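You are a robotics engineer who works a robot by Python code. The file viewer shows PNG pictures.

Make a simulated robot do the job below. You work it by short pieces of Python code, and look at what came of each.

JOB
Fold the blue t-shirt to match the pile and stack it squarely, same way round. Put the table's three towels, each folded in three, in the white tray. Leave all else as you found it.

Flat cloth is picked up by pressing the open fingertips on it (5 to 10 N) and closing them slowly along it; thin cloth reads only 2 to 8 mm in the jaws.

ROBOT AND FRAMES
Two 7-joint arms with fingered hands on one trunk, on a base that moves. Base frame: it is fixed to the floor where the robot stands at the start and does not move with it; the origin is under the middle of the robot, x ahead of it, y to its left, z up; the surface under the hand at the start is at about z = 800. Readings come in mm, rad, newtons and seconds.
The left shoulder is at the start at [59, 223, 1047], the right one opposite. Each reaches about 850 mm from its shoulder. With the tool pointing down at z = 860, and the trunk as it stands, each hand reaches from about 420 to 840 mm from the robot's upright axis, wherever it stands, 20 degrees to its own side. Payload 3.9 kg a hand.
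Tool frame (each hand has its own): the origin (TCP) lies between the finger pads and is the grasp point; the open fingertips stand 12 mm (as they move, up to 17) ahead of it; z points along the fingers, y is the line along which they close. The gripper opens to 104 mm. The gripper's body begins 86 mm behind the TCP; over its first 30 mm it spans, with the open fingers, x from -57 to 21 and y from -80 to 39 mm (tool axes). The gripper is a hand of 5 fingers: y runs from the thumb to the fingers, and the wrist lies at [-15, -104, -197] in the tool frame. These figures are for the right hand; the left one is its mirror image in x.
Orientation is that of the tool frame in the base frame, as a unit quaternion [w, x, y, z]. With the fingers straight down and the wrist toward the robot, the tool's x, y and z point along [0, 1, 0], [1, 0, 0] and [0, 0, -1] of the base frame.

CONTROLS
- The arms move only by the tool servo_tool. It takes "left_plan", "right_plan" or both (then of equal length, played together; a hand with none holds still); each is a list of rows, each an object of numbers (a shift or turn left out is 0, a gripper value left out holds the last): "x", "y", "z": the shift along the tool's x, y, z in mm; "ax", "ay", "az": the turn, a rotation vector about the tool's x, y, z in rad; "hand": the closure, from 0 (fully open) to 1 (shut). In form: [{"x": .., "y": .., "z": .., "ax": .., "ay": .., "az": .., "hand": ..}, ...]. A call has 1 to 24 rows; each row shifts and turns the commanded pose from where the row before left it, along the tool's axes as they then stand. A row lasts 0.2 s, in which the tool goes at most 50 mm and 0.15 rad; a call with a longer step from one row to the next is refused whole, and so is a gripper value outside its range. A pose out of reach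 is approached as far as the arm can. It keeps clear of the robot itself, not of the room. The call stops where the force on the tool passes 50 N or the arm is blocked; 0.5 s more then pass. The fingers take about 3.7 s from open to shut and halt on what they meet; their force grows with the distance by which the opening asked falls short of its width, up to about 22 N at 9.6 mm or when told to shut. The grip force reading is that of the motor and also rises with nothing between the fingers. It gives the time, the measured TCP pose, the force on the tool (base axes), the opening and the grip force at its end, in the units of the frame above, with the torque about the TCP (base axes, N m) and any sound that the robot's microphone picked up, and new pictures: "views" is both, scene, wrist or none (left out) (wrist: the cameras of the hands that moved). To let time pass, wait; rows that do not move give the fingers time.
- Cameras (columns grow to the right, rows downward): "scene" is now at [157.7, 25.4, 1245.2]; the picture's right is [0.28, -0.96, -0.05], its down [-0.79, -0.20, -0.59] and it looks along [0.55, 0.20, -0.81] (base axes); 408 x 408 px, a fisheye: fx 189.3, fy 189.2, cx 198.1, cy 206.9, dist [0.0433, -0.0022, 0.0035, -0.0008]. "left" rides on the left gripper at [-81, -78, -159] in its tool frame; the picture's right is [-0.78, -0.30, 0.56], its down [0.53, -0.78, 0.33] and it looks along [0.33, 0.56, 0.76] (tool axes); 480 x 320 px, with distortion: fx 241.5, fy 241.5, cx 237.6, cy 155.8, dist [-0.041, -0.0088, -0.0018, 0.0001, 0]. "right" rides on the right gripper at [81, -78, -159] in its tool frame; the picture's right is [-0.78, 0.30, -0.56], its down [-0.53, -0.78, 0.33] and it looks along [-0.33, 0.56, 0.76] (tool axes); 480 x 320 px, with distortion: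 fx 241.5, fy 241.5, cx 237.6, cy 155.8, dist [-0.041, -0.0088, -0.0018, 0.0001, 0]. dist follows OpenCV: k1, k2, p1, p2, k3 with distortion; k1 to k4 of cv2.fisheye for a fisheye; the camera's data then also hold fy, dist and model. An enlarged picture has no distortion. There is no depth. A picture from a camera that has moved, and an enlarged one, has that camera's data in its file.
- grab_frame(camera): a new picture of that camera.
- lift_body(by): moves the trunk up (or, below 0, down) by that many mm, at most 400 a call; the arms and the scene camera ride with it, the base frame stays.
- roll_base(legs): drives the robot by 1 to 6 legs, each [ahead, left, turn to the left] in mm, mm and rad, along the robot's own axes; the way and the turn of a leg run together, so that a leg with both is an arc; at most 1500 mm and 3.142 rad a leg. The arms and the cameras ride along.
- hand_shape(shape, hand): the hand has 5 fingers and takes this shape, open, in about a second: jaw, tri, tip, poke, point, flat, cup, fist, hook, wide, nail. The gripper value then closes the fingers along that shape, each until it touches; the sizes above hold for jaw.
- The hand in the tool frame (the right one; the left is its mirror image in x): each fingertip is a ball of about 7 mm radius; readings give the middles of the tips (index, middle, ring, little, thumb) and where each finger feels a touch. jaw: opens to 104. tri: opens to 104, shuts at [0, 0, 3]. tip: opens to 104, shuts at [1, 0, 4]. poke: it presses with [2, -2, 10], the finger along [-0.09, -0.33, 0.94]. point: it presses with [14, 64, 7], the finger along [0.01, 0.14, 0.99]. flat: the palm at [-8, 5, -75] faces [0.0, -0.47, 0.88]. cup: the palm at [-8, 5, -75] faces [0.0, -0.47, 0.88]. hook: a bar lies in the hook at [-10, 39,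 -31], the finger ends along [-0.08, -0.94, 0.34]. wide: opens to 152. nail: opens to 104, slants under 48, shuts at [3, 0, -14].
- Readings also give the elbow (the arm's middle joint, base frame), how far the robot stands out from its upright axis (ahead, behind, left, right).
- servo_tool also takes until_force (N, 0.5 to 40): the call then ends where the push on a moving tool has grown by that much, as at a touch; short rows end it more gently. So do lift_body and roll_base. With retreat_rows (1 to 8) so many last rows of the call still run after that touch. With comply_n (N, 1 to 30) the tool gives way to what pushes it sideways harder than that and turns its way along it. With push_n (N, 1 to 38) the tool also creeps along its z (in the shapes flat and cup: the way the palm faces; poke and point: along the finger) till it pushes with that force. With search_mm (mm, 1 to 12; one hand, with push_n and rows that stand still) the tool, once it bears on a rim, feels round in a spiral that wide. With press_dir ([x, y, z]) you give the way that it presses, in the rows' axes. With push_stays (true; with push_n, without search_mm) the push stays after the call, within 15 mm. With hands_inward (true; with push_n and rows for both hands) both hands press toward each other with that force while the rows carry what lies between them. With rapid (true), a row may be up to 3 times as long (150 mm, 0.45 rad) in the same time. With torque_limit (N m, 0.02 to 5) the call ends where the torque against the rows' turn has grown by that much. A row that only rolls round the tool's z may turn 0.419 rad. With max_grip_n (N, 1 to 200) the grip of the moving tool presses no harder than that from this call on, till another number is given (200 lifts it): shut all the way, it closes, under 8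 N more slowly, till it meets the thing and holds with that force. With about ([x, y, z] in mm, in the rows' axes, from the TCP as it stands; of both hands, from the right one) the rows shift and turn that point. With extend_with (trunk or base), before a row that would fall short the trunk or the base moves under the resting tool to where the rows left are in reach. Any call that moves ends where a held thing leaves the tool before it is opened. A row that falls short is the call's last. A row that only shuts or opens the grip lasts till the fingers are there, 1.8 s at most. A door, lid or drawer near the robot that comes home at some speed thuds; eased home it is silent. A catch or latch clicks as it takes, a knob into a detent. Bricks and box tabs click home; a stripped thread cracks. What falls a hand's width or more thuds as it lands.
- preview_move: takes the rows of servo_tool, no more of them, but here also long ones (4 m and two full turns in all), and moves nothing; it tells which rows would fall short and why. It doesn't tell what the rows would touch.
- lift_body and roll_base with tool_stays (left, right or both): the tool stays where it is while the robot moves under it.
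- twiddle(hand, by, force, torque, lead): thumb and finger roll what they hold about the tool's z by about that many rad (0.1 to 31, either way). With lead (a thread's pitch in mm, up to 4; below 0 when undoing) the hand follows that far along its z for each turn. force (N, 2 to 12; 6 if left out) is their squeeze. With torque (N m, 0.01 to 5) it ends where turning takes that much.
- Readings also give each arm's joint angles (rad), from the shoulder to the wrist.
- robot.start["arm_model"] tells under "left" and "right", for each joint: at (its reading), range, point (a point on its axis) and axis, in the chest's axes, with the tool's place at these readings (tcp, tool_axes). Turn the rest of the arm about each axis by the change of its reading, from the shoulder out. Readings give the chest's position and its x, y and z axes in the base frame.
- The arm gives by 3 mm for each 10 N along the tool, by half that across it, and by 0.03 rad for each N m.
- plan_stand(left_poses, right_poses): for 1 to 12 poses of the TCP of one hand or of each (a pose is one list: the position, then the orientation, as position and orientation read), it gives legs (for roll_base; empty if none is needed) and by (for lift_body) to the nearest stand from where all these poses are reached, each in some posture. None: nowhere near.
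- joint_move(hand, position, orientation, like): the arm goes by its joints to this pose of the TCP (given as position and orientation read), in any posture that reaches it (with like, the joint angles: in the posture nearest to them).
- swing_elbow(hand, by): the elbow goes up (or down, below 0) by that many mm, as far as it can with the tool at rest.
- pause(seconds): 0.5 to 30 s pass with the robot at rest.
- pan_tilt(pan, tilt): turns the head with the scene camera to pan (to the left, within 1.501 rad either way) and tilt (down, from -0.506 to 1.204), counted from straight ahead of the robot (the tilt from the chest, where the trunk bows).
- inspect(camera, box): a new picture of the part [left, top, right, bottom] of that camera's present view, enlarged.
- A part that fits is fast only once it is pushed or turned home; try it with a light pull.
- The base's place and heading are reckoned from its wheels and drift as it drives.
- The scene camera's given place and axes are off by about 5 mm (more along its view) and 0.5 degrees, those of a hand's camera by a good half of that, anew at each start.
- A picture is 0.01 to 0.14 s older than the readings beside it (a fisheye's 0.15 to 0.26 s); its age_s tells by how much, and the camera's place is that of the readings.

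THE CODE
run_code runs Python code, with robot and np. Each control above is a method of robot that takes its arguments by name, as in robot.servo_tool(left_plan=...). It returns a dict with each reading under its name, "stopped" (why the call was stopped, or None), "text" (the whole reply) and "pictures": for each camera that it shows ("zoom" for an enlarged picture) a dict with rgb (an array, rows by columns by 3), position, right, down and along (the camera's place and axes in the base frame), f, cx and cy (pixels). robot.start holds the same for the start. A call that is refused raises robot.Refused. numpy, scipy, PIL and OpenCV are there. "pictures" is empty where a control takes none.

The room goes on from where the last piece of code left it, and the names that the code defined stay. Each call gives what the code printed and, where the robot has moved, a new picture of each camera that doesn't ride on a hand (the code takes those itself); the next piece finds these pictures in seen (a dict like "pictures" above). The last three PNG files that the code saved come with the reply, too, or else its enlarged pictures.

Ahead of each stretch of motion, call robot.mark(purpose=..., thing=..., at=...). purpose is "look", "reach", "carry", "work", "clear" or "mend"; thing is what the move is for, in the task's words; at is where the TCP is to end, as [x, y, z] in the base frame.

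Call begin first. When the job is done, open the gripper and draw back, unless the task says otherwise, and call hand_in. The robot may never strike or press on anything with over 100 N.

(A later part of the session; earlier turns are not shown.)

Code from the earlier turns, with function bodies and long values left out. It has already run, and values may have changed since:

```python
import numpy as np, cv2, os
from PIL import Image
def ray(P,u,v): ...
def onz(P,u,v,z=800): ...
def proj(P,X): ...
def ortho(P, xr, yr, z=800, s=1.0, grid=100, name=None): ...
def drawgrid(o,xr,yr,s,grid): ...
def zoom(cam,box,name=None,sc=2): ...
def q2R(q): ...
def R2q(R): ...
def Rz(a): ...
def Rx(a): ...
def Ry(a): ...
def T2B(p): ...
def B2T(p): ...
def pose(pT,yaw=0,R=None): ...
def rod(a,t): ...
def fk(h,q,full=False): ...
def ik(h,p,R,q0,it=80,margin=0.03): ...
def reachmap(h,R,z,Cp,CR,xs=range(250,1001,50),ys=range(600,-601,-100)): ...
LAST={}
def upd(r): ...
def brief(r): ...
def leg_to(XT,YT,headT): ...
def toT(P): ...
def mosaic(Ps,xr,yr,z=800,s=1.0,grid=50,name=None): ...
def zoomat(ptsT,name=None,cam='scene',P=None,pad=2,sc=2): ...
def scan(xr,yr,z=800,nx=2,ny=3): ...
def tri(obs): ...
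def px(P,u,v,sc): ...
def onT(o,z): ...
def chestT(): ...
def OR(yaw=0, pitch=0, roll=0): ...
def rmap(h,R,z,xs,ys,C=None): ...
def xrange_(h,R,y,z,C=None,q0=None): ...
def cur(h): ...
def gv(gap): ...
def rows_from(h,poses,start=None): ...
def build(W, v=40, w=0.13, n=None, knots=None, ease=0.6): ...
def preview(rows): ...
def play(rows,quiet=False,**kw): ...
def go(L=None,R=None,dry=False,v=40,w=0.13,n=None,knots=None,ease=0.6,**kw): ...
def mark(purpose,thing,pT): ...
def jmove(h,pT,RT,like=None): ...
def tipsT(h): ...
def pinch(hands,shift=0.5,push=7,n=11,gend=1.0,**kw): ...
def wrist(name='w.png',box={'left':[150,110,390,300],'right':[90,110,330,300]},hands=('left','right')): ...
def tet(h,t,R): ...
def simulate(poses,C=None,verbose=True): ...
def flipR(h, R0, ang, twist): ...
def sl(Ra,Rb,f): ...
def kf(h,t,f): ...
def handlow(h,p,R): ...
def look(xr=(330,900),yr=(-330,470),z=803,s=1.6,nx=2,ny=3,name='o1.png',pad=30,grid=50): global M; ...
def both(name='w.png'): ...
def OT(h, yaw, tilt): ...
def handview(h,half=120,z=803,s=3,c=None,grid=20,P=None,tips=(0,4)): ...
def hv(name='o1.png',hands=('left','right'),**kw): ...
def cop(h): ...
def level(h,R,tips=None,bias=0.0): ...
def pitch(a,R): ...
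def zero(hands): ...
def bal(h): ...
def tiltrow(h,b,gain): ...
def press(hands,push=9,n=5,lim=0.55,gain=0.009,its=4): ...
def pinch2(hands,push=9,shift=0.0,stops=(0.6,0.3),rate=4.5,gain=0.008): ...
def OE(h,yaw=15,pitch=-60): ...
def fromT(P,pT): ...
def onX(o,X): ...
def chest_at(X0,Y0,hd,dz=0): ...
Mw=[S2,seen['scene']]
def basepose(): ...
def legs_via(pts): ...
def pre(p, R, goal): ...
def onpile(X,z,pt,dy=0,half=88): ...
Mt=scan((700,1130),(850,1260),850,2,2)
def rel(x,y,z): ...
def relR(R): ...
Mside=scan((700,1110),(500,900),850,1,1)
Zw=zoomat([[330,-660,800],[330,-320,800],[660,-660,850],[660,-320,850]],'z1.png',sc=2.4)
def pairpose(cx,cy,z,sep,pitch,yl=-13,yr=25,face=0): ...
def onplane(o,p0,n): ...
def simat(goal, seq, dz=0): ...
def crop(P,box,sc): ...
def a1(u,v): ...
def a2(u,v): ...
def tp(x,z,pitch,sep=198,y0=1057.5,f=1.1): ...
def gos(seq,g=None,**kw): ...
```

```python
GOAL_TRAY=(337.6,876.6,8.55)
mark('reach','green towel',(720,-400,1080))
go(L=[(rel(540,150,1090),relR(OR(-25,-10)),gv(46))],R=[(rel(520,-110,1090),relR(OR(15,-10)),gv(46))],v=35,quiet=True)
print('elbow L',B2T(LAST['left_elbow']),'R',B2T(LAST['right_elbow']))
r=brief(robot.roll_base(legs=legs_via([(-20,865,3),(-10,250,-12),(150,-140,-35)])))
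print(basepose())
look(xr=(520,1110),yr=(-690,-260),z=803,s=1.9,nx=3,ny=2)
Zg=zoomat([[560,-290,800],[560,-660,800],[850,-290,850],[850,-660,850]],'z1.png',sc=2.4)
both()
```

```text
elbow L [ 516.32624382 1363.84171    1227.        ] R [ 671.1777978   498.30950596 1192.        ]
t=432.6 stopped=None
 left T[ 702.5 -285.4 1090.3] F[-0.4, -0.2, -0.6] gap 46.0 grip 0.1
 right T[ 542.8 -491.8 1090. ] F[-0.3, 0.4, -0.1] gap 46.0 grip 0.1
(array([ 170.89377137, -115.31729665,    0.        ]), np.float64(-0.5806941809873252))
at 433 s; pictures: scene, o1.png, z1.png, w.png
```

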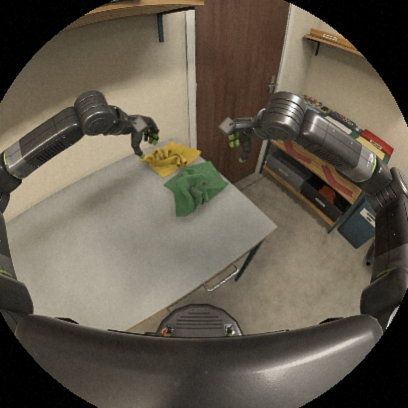

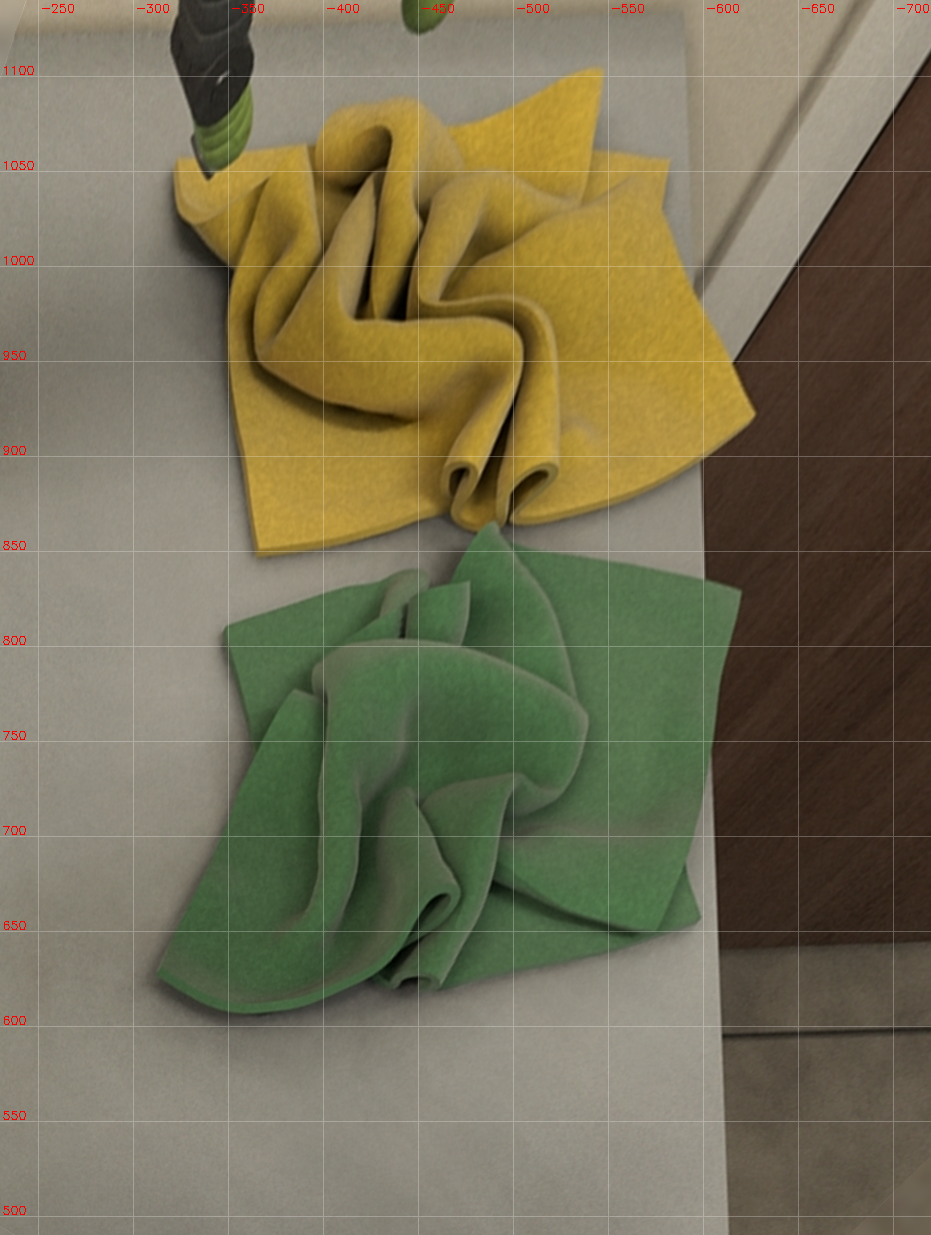

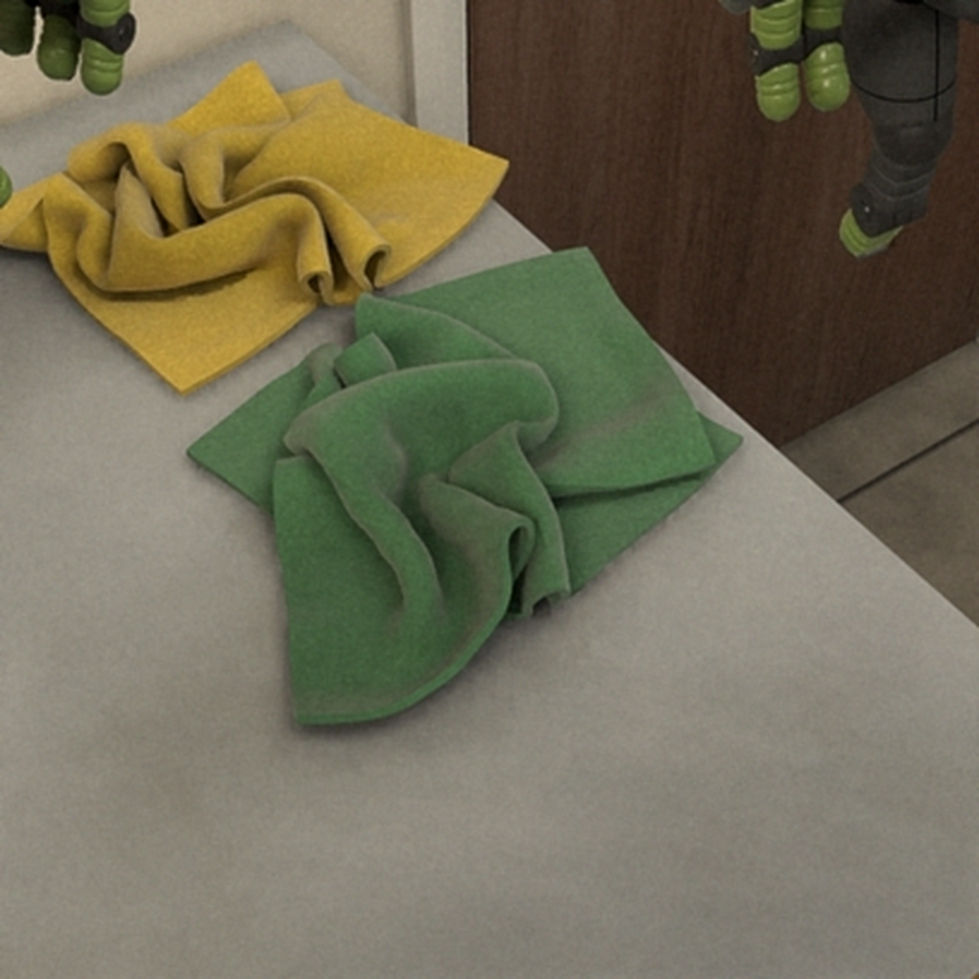

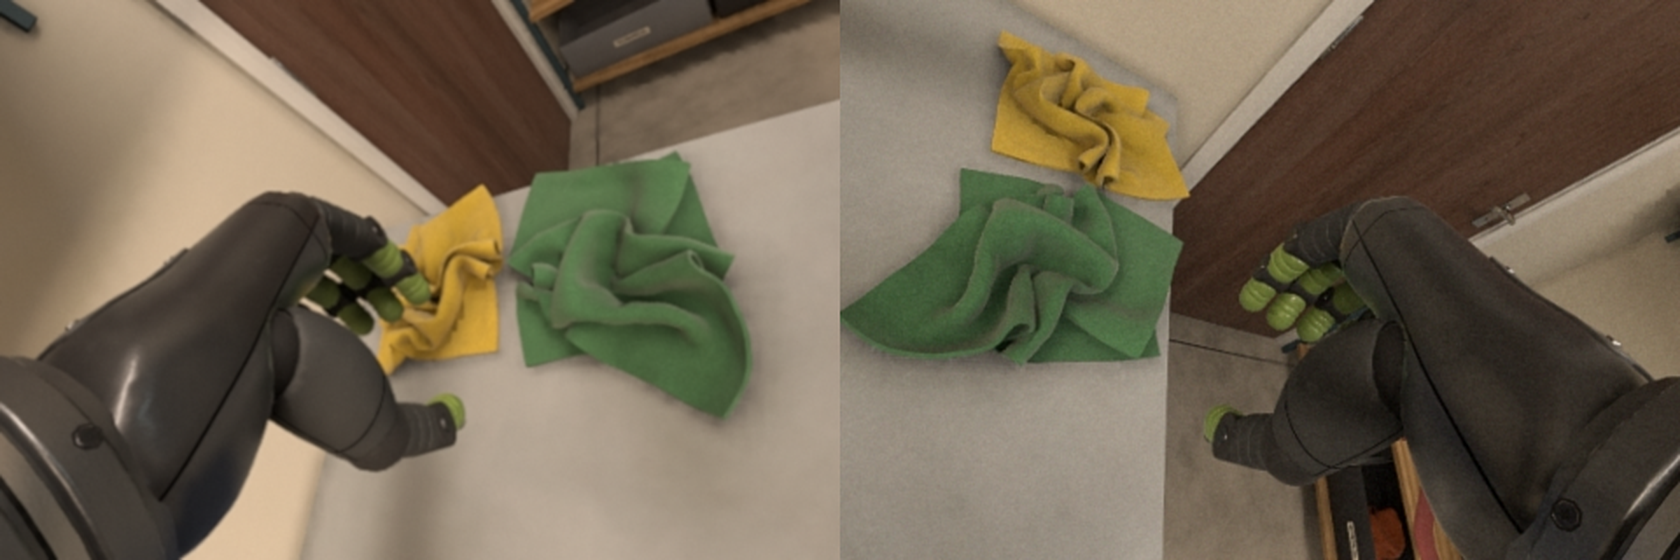

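```python
PL=robot.grab_frame(camera='left')['pictures']['left'];PR=robot.grab_frame(camera='right')['pictures']['right'];sc=840/480
print('N',tri([px(Zg,298,721,2.4),px(PL,725,417,sc),px(PR,841-840,317,sc)]))
print('F',tri([px(Zg,188,453,2.4),px(PL,527,366,sc),px(PR,961-840,169,sc)]))
print('yN',tri([px(Zg,184,391,2.4),px(PL,498,351,sc),px(PR,993-840,150,sc)]))
print('ridge toe',tri([px(Zg,428,625,2.4),px(PL,703,338,sc),px(PR,945-840,318,sc)]))
print('Zfold',tri([px(Zg,277,460,2.4),px(PL,562,335,sc)]))
RN=level('right',OR(-55));pN=np.array([648,-352,835.])
mark('reach','green towel',pN)
Lw=[(np.array([770,-230,1070.]),OR(-65,-10),None),(np.array([790,-240,1030.]),OR(-70,-10),None)]
Rw=[(np.array([620,-385,950.]),OR(-42,-3),gv(42)),(pN+[0,0,25],RN,gv(42))]
go(L=Lw,R=Rw,dry=True)
```

```text
N (array([ 624.3, -313. ,  809.8]), [1.5, 2.9, 1.6])
F (array([ 808.2, -348.3,  805.8]), [2.4, 3.1, 2.0])
yN (array([ 851.7, -367.2,  803.7]), [1.5, 0.8, 1.1])
ridge toe (array([ 637.9, -382.8,  815.7]), [6.7, 2.7, 4.2])
Zfold (array([ 770.7, -383.6,  811. ]), [1.7, 1.7])
8 rows: every row is in reach
left fingertips at the last pose, as now bent (base frame): [[834.0, -100.0, 1027.0], [849.0, -91.0, 1029.0], [862.0, -83.0, 1036.0], [874.0, -77.0, 1050.0], [808.0, -46.0, 1026.0]]
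right fingertips at the last pose, as now bent (base frame): [[733.0, -226.0, 856.0], [721.0, -239.0, 857.0], [710.0, -251.0, 859.0], [701.0, -263.0, 871.0], [684.0, -190.0, 855.0]]
at 433 s; pictures: scene
```

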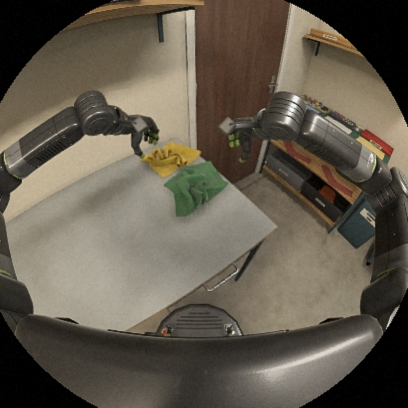

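```python
pN=np.array([644,-350,835.])
Rw=[(np.array([620,-385,950.]),OR(-42,-3),gv(42)),(pN+[0,0,15],RN,gv(42))]
go(L=Lw,R=Rw,v=35)
zero(['right'])
hv(hands=('right',),half=110,s=4,z=808,tips=(0,1,2,4))
Zg=zoomat([[580,-290,800],[580,-440,800],[720,-290,870],[720,-440,870]],'z1.png',sc=2)
```

```text
t=435.7 stopped=None
 left T[ 790.5 -239.6 1029.5] F[-0.1, 0.1, 0.1] gap 46.0 grip 0.0
 right T[ 644.9 -349.5  849. ] F[-0.4, 0.5, 0.1] gap 42.9 grip 0.1
   left joints allow a turn about the tool's z of: [1.745, -3.142]
   right joints allow a turn about the tool's z of: [0.698, -2.443]
at 436 s; pictures: scene, o1.png, z1.png
```

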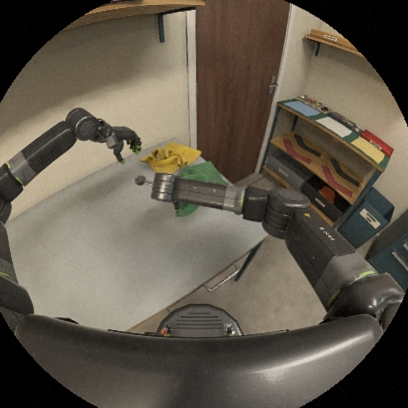

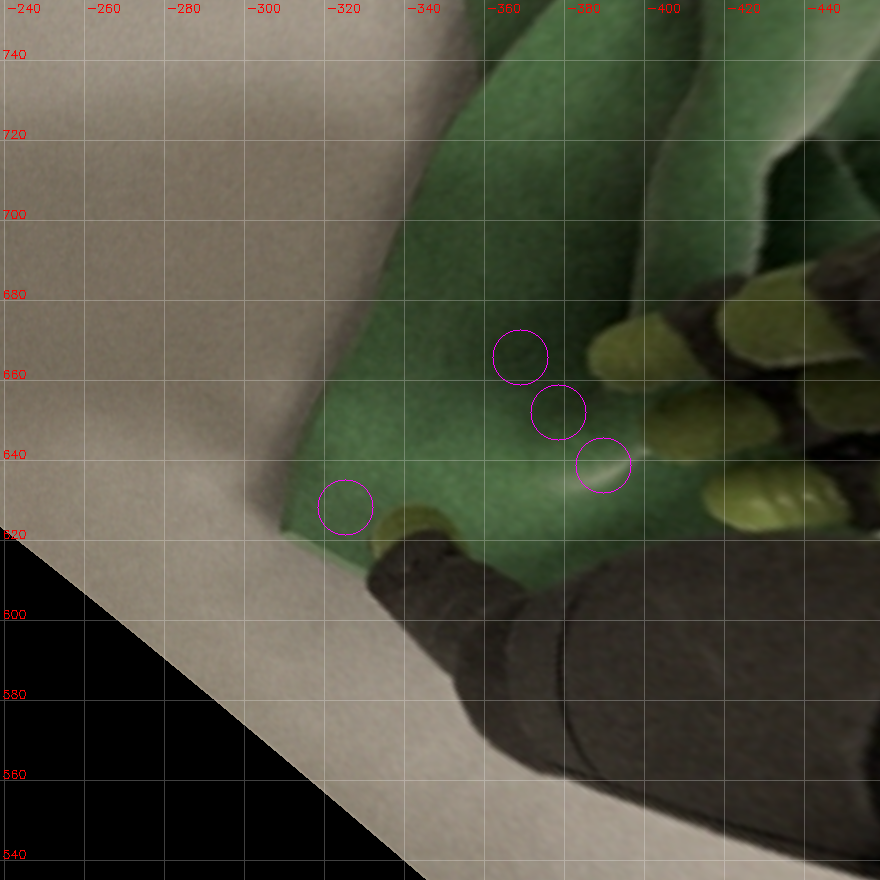

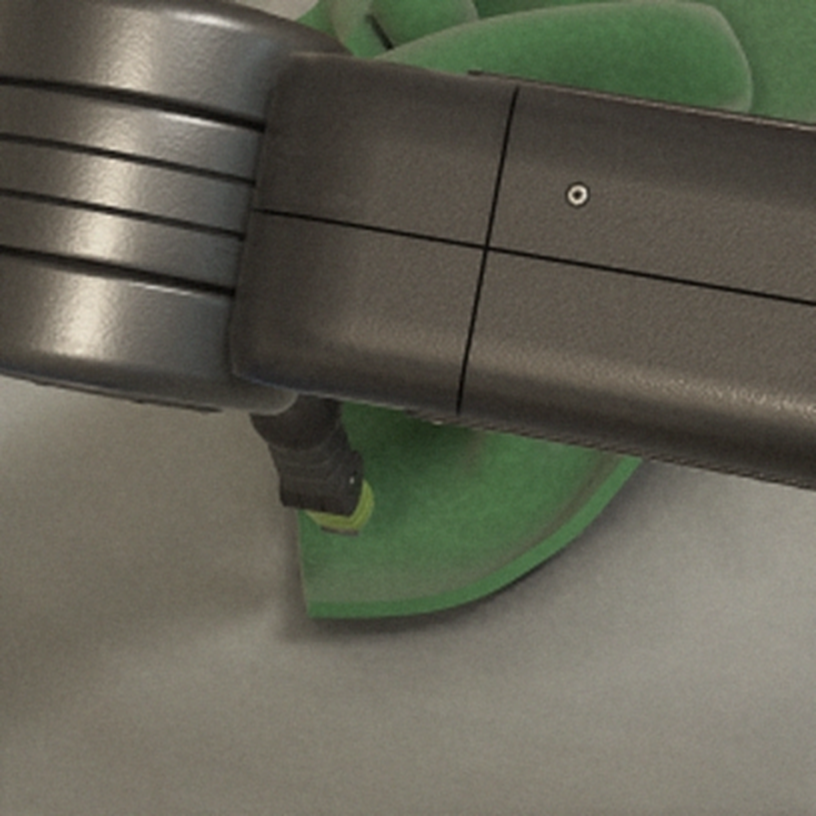

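```python
go(R=[(np.array([648.5,-351,821.]),RN,None)],v=15,quiet=True)
mark('work','green towel',(648,-351,813))
press(['right'],push=8.5)
r=pinch2(['right'],push=8,stops=(0.5,),shift=0.3);brief(r)
both()
```

```text
balance {'right': [-0.33, 8.3]} {'right': 814.0}
  {'right': (17.5, 2.1, [0.73, 9.3])} None
  {'right': (8.4, 22.2, [0.91, 8.5])} None
t=441.5 stopped=None
 left T[ 789.9 -239.4 1029.9] F[-0.2, -0.3, -0.2] gap 46.0 grip 0.0
 right T[ 656.3 -360.7  812.9] F[-2.3, 1.5, 8.6] gap 8.4 grip 22.2
   right joints allow a turn about the tool's z of: [0.524, -1.396]
at 442 s; pictures: scene, w.png
```

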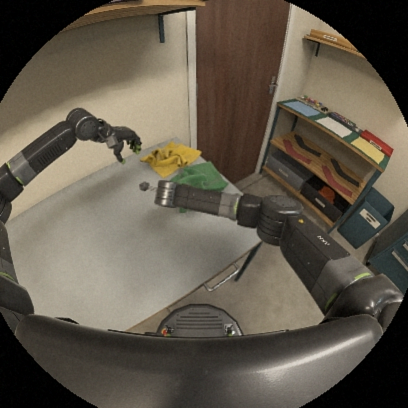

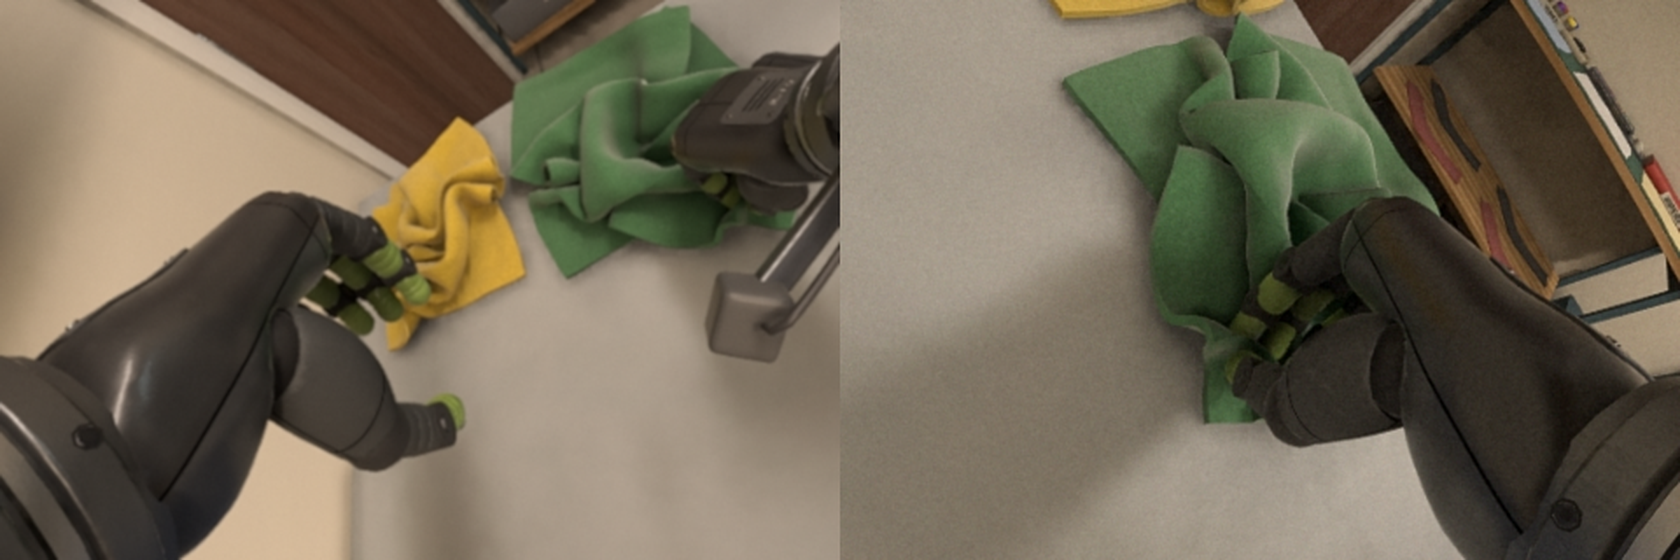

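```python
mark('work','green towel',(535,-415,890))
Rw=[(np.array([650,-362,850.]),OR(-52),None),(np.array([590,-390,895.]),OR(-38),None),(np.array([535,-415,890.]),OR(-25),None)]
go(R=Rw,v=22,dry=True)
go(R=Rw,v=22)
look(xr=(470,900),yr=(-660,-260),z=803,s=2,nx=2,ny=2)
both()
```

```text
10 rows: every row is in reach
right fingertips at the last pose, as now bent (base frame): [[620.0, -295.0, 884.0], [617.0, -310.0, 884.0], [610.0, -326.0, 887.0], [608.0, -341.0, 899.0], [603.0, -296.0, 886.0]]
t=444.0 stopped=None
 left T[ 790.2 -239.8 1029.6] F[-0.4, -0.3, -0.4] gap 46.0 grip 0.0
 right T[ 533.9 -416.8  887.1] F[0.1, 0.6, -0.3] gap 6.1 grip 21.9
   right joints allow a turn about the tool's z of: [2.094, -3.665]
at 444 s; pictures: scene, o1.png, w.png
```

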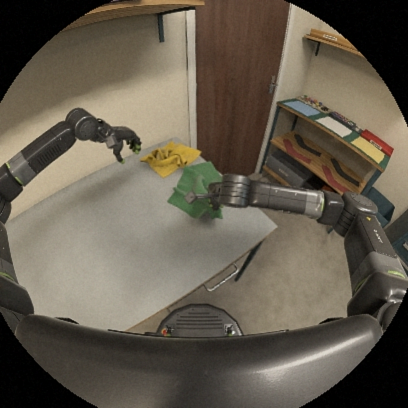

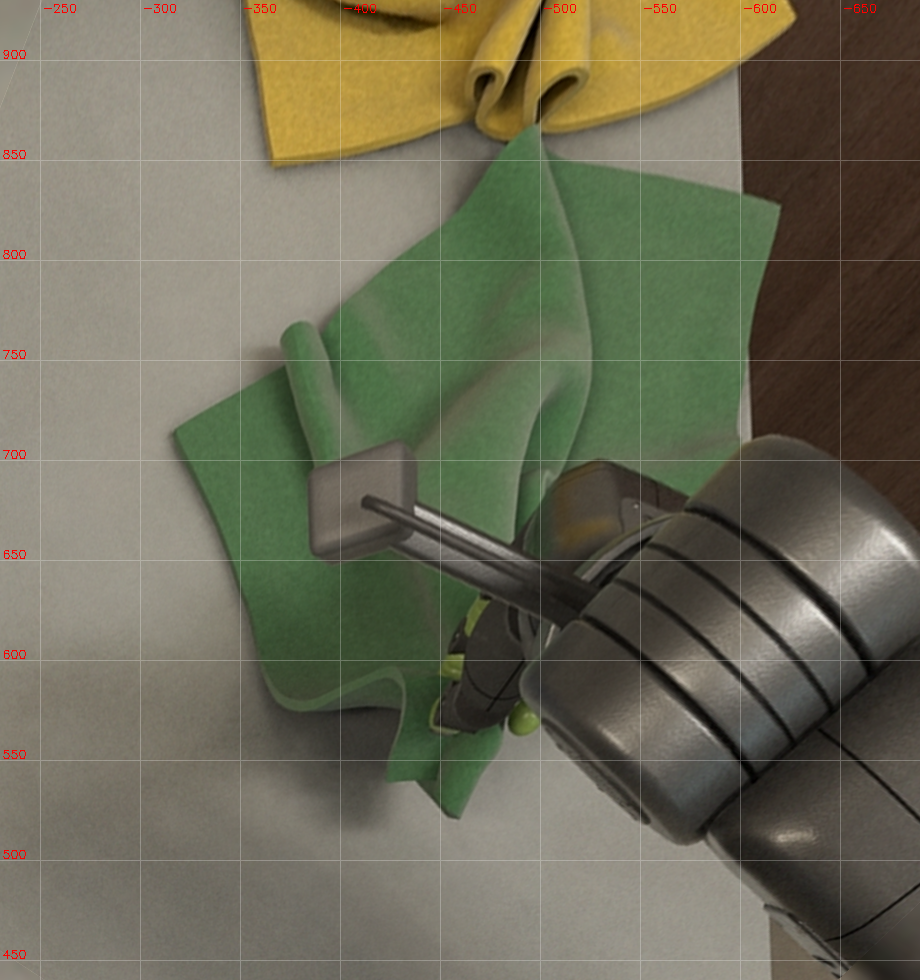

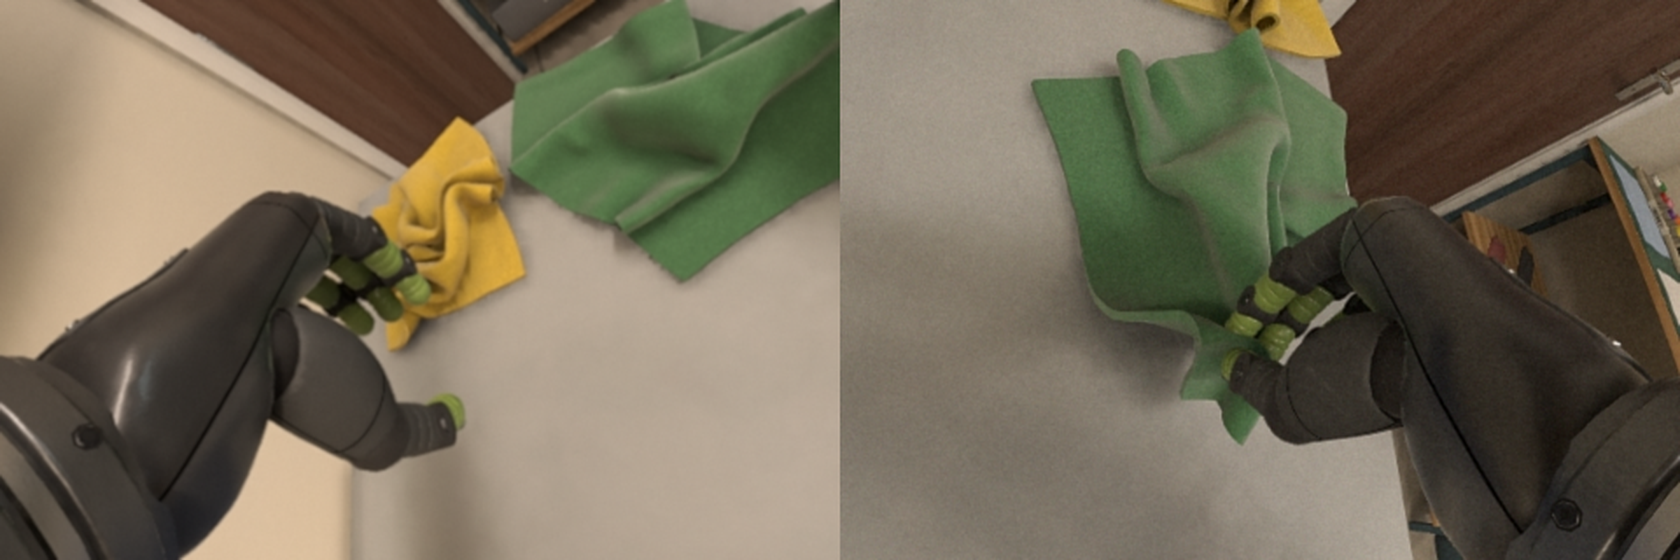

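```python
RF=level('left',OR(-140));pF=np.array([686,-350,845.])
Lw=[(np.array([720,-300,930.]),OR(-115,-3),gv(42)),(pF,RF,gv(42))]
go(L=Lw+[(pF-[0,0,33],RF,None)],dry=True)
rows,poses,g=build({'left':Lw});simulate(poses)
```

```text
12 rows: every row is in reach
left fingertips at the last pose, as now bent (base frame): [[721.0, -221.0, 809.0], [735.0, -232.0, 809.0], [748.0, -242.0, 813.0], [759.0, -252.0, 825.0], [763.0, -178.0, 809.0]]
left max err 0.1 0.000 min elbow z 1106 min wrist z 1038 end elbow [ 591.  -62. 1106.] end wrist [ 780. -289. 1038.] q [ 1.26  0.22 -1.39  0.58  2.   -1.36 -1.66]
at 444 s; pictures: scene
```

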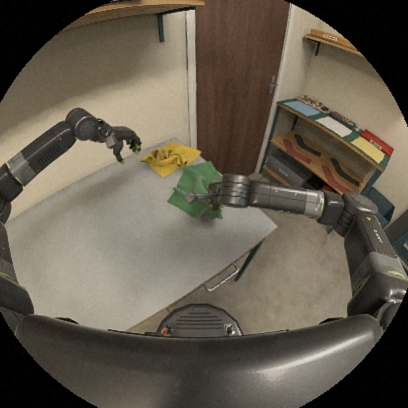

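```python
mark('reach','green towel',pF)
go(L=Lw,v=32)
zero(['left'])
hv(hands=('left',),half=110,s=4,z=804,tips=(0,1,2,4))
both()
```

```text
t=447.3 stopped=None
 left T[ 687.5 -350.5  844.9] F[-0.1, -0.2, -0.5] gap 43.7 grip 0.1
 right T[ 533.8 -417.5  886.6] F[-0.2, 0.5, -0.2] gap 6.1 grip 22.4
   left joints allow a turn about the tool's z of: [0.175, -1.047]
at 447 s; pictures: scene, o1.png, w.png
```

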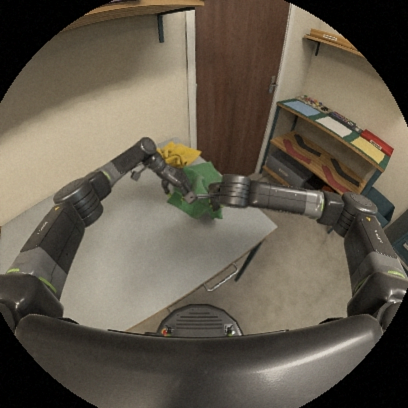

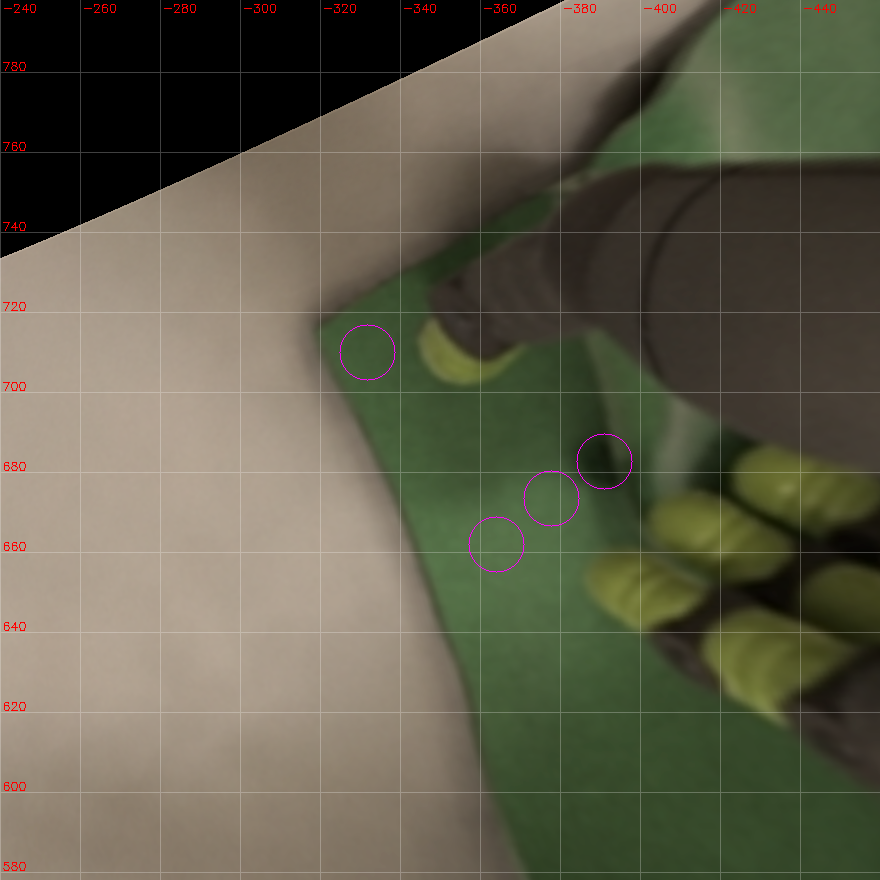

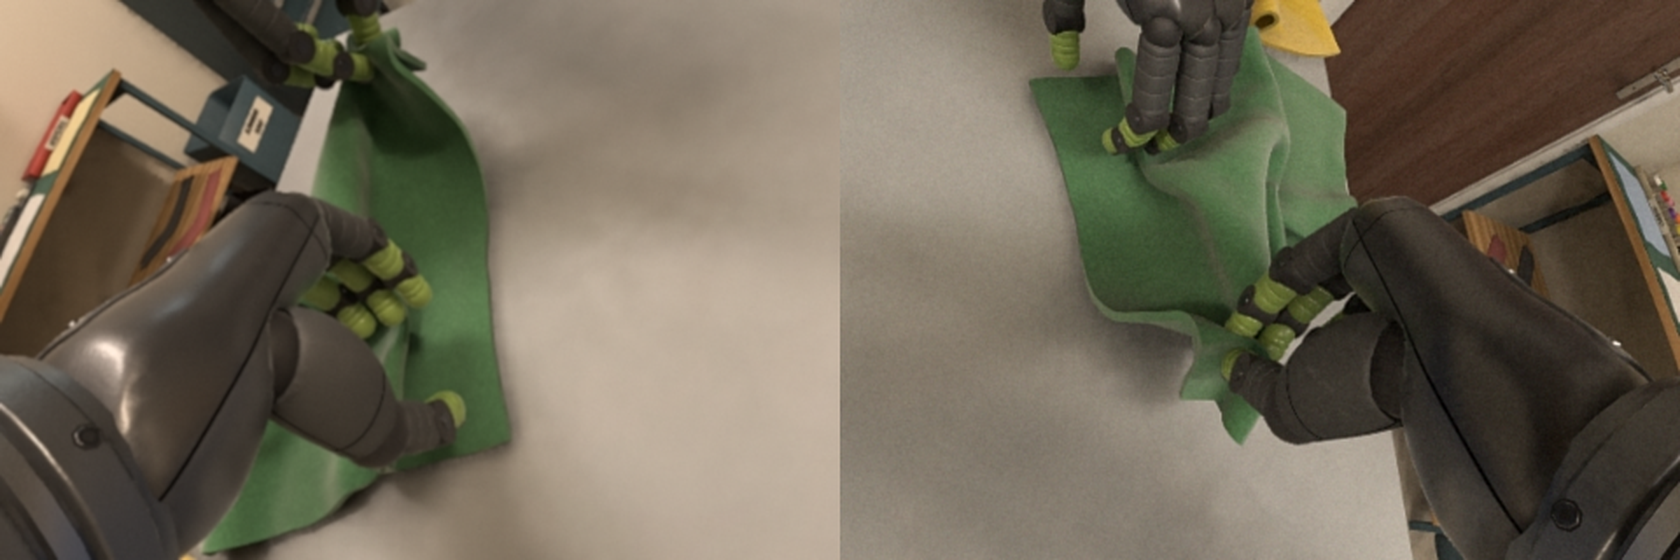

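```python
go(L=[(np.array([681.,-352,821.]),RF,None)],v=15,quiet=True)
mark('work','green towel',(681,-352,813))
press(['left'],push=8.5)
r=pinch2(['left'],push=8,stops=(0.5,),shift=0.3);brief(r)
both()
```

```text
balance {'left': [-0.95, 10.4]} {'left': 814.9}
balance {'left': [0.01, 6.1]} {'left': 814.5}
  {'left': (16.7, 2.6, [0.84, 8.4])} None
  {'left': (6.1, 22.2, [0.09, 7.8])} None
t=454.4 stopped=None
 left T[ 670.3 -362.7  813.5] F[-0.6, -0.2, 7.3] gap 6.1 grip 22.2
 right T[ 533.7 -417.6  886.6] F[0.3, 0.8, -0.4] gap 6.1 grip 22.0
   left joints allow a turn about the tool's z of: [0.0, -2.793]
at 454 s; pictures: scene, w.png
```

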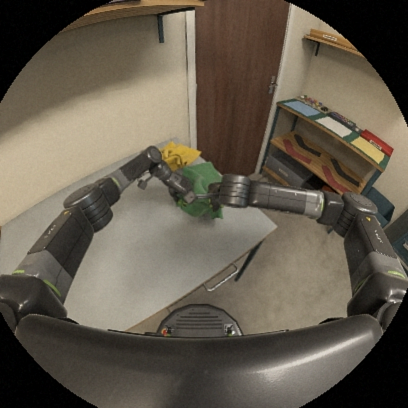

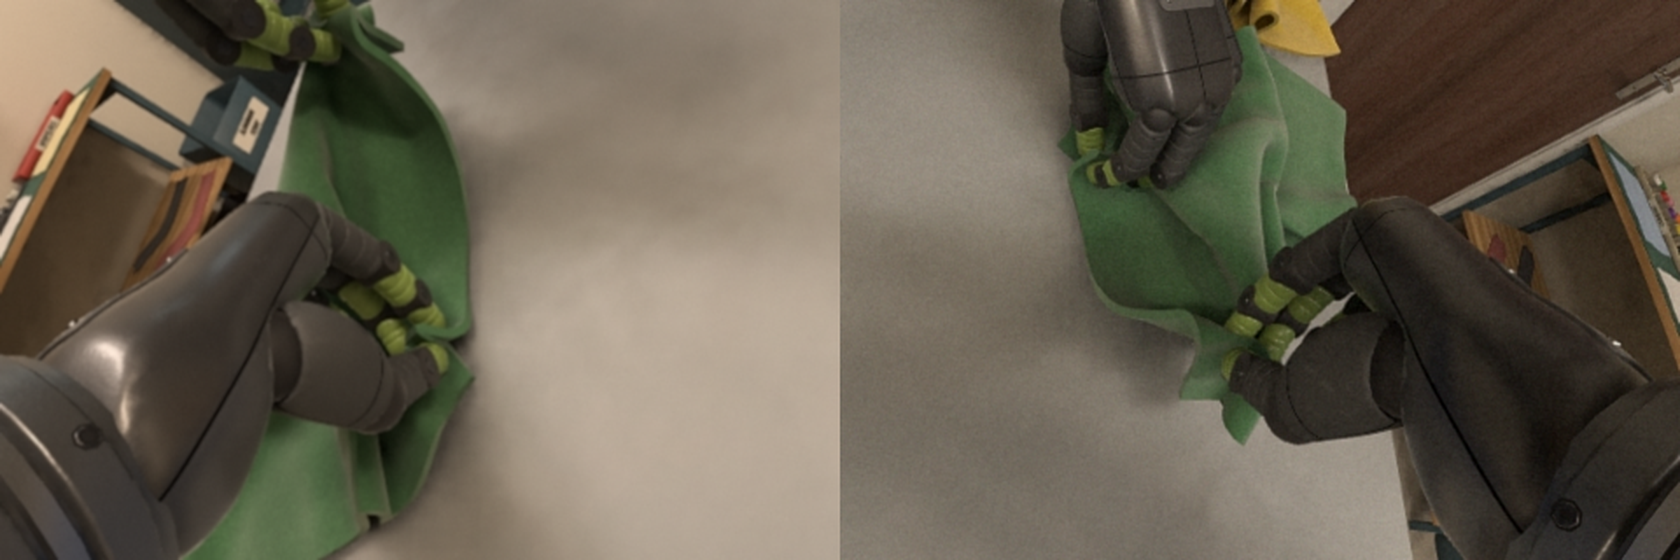

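```python
hd=np.degrees(basepose()[1]);c=rel(545,0,1285)
mark('work','green towel',c)
a0=pairpose(603,-388,900,172,0,-70,45,face=-67)
a0=((np.array([672,-358,870.]),OR(-138)),(np.array([530,-422,915.]),OR(-22)))
seq=[a0,pairpose(605,-385,1000,182,-5,-68,50,face=-60),pairpose(615,-390,1140,188,-15,-65,52,face=-46),pairpose(c[0],c[1],1285,190,-25,-62,52,face=hd)]
gos(seq,v=30,dry=True)
rows,poses,g=build({'left':[(s[0][0],s[0][1],None) for s in seq],'right':[(s[1][0],s[1][1],None) for s in seq]});simulate(poses)
```

```text
19 rows: every row is in reach
left fingertips at the last pose, as now bent (base frame): [[729.0, -201.0, 1276.0], [744.0, -197.0, 1283.0], [758.0, -190.0, 1291.0], [768.0, -188.0, 1309.0], [731.0, -184.0, 1278.0]]
right fingertips at the last pose, as now bent (base frame): [[672.0, -353.0, 1282.0], [679.0, -368.0, 1289.0], [683.0, -384.0, 1296.0], [685.0, -393.0, 1312.0], [661.0, -365.0, 1282.0]]
left max err 0.0 0.000 min elbow z 1095 min wrist z 1026 end elbow [ 620.   73. 1296.] end wrist [ 636. -188. 1449.] q [ 1.89  0.65 -1.23  1.54  1.59 -1.19 -0.23]
right max err 0.2 0.001 min elbow z 1103 min wrist z 1093 end elbow [ 181. -607. 1281.] end wrist [ 415. -498. 1442.] q [ 1.83  0.64 -1.15  1.62  1.41 -1.23  0.01]
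at 454 s; pictures: scene
```

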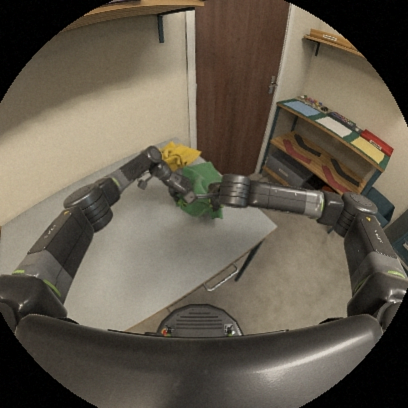

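```python
gos(seq,v=28)
Zh=zoomat([rel(545,190,1320),rel(545,-190,1320),rel(545,190,810),rel(545,-190,810)],'z1.png',sc=2.2)
both()
```

```text
t=458.9 stopped=None
 left T[ 678.3 -336.3 1281.6] F[-0.6, -1.6, -0.5] gap 3.4 grip 21.9
 right T[ 575.9 -493.5 1285.3] F[0.2, 1.8, -0.3] gap 4.6 grip 22.2
   left joints allow a turn about the tool's z of: [1.571, -3.491]
   right joints allow a turn about the tool's z of: [3.316, -1.571]
at 462 s; pictures: scene, z1.png, w.png
```

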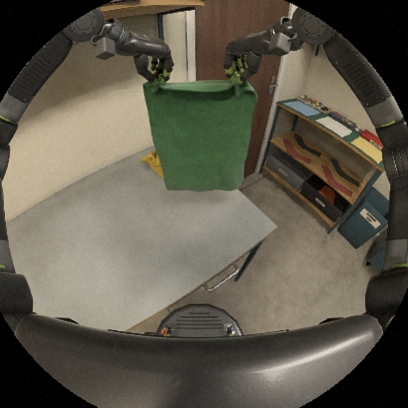

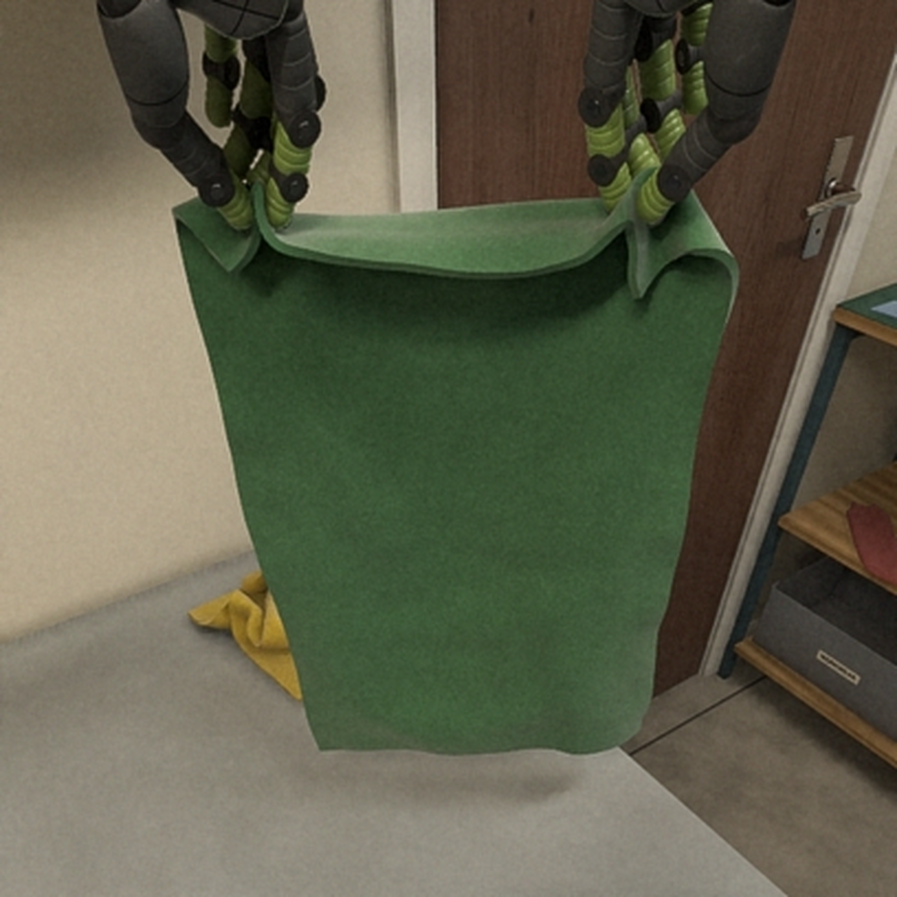

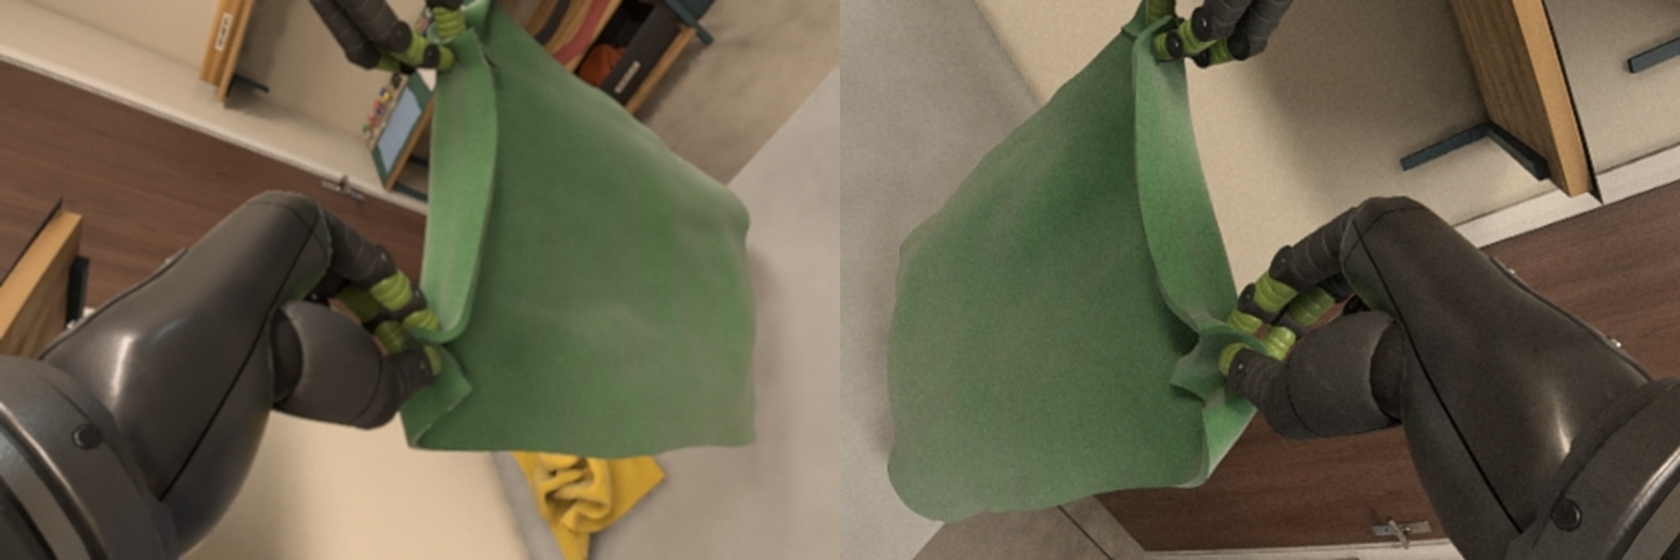

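```python
PL=robot.grab_frame(camera='left')['pictures']['left'];PR=robot.grab_frame(camera='right')['pictures']['right'];sc=840/480
print('BL',tri([px(Zh,320,749,2.2),px(PL,755,441,sc),px(PR,902-840,246,sc)]))
mark('work','green towel',(660,0,1285))
r=brief(robot.roll_base(legs=legs_via([(115,0,1)])))
print(basepose())
y0=basepose()[0][1]
def fp(x,z,pitch,sep=190): return pairpose(x,y0,z,sep,pitch,-62,52,face=1)
lay=[fp(815,1262,-30),fp(790,1205,-30),fp(640,1045,-25),fp(505,905,-15),fp(455,850,-6),fp(440,824,0)]
gos(lay,v=30,dry=True)
rows,poses,g=build({'left':[(s[0][0],s[0][1],None) for s in lay],'right':[(s[1][0],s[1][1],None) for s in lay]});simulate(poses)
```

```text
BL (array([ 714.2, -331.5,  873.8]), [2.1, 2.7, 1.8])
t=464.5 stopped=None
 left T[ 660.2  101.6 1281.1] F[0.4, -1.9, -0.2] gap 3.0 grip 22.1
 right T[ 664.3  -85.5 1284.9] F[-1.1, 2.3, -0.7] gap 4.2 grip 21.9
(array([116.11802355,   1.07917   ,   0.        ]), np.float64(0.017305819012674778))
28 rows: every row is in reach
left fingertips at the last pose, as now bent (base frame): [[411.0, 174.0, 821.0], [425.0, 185.0, 820.0], [432.0, 199.0, 824.0], [446.0, 208.0, 836.0], [408.0, 190.0, 823.0]]
right fingertips at the last pose, as now bent (base frame): [[452.0, 14.0, 819.0], [464.0, 3.0, 821.0], [478.0, -7.0, 824.0], [491.0, -12.0, 836.0], [445.0, 0.0, 823.0]]
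left max err 0.2 0.000 min elbow z 1095 min wrist z 1021 end elbow [ 304.  472. 1095.] end wrist [ 401.  195. 1021.] q [ 1.03  0.92 -1.62  2.16  0.8  -0.74  0.33]
right max err 0.1 0.000 min elbow z 1071 min wrist z 1021 end elbow [ 302. -472. 1071.] end wrist [ 391. -186. 1021.] q [ 0.88  0.92 -1.48  2.21  0.63 -0.86  0.53]
at 466 s; pictures: scene
```

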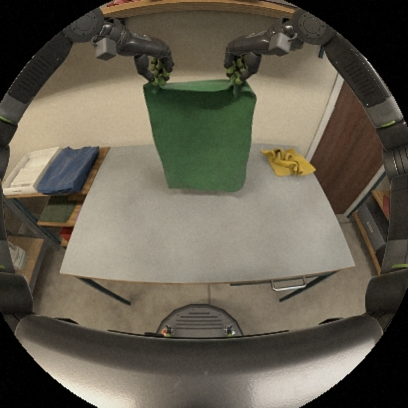

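```python
lay=[fp(835,1255,-32),fp(822,1207,-32),fp(658,1045,-25),fp(512,905,-15),fp(452,850,-6),fp(425,826,0)]
rows,poses,g=build({'left':[(s[0][0],s[0][1],None) for s in lay],'right':[(s[1][0],s[1][1],None) for s in lay]},30,0.13)
t_=preview(rows);print(t_)
if 'every row' in t_:
    mark('work','green towel',(425,0,826))
    r=gos(lay,v=30)
    both()
    look(xr=(350,950),yr=(-220,220),z=803,s=1.5,nx=2,ny=2)
```

```text
every row is in reach
left fingertips at the last pose, as now bent (base frame): [[397.0, 171.0, 822.0], [410.0, 182.0, 821.0], [418.0, 196.0, 825.0], [431.0, 205.0, 837.0], [393.0, 187.0, 824.0]]
right fingertips at the last pose, as now bent (base frame): [[438.0, 11.0, 821.0], [450.0, 0.0, 823.0], [464.0, -10.0, 826.0], [477.0, -15.0, 838.0], [431.0, -4.0, 825.0]]
t=476.4 stopped=None
 left T[421.9  95.6 826.3] F[0.3, -3.3, -0.4] gap 3.0 grip 21.4
 right T[425.1 -93.1 826. ] F[-1.0, 3.0, -0.5] gap 3.4 grip 22.1
   left joints allow a turn about the tool's z of: [3.84, -1.396]
   right joints allow a turn about the tool's z of: [1.745, -4.014]
at 476 s; pictures: scene, w.png, o1.png
```

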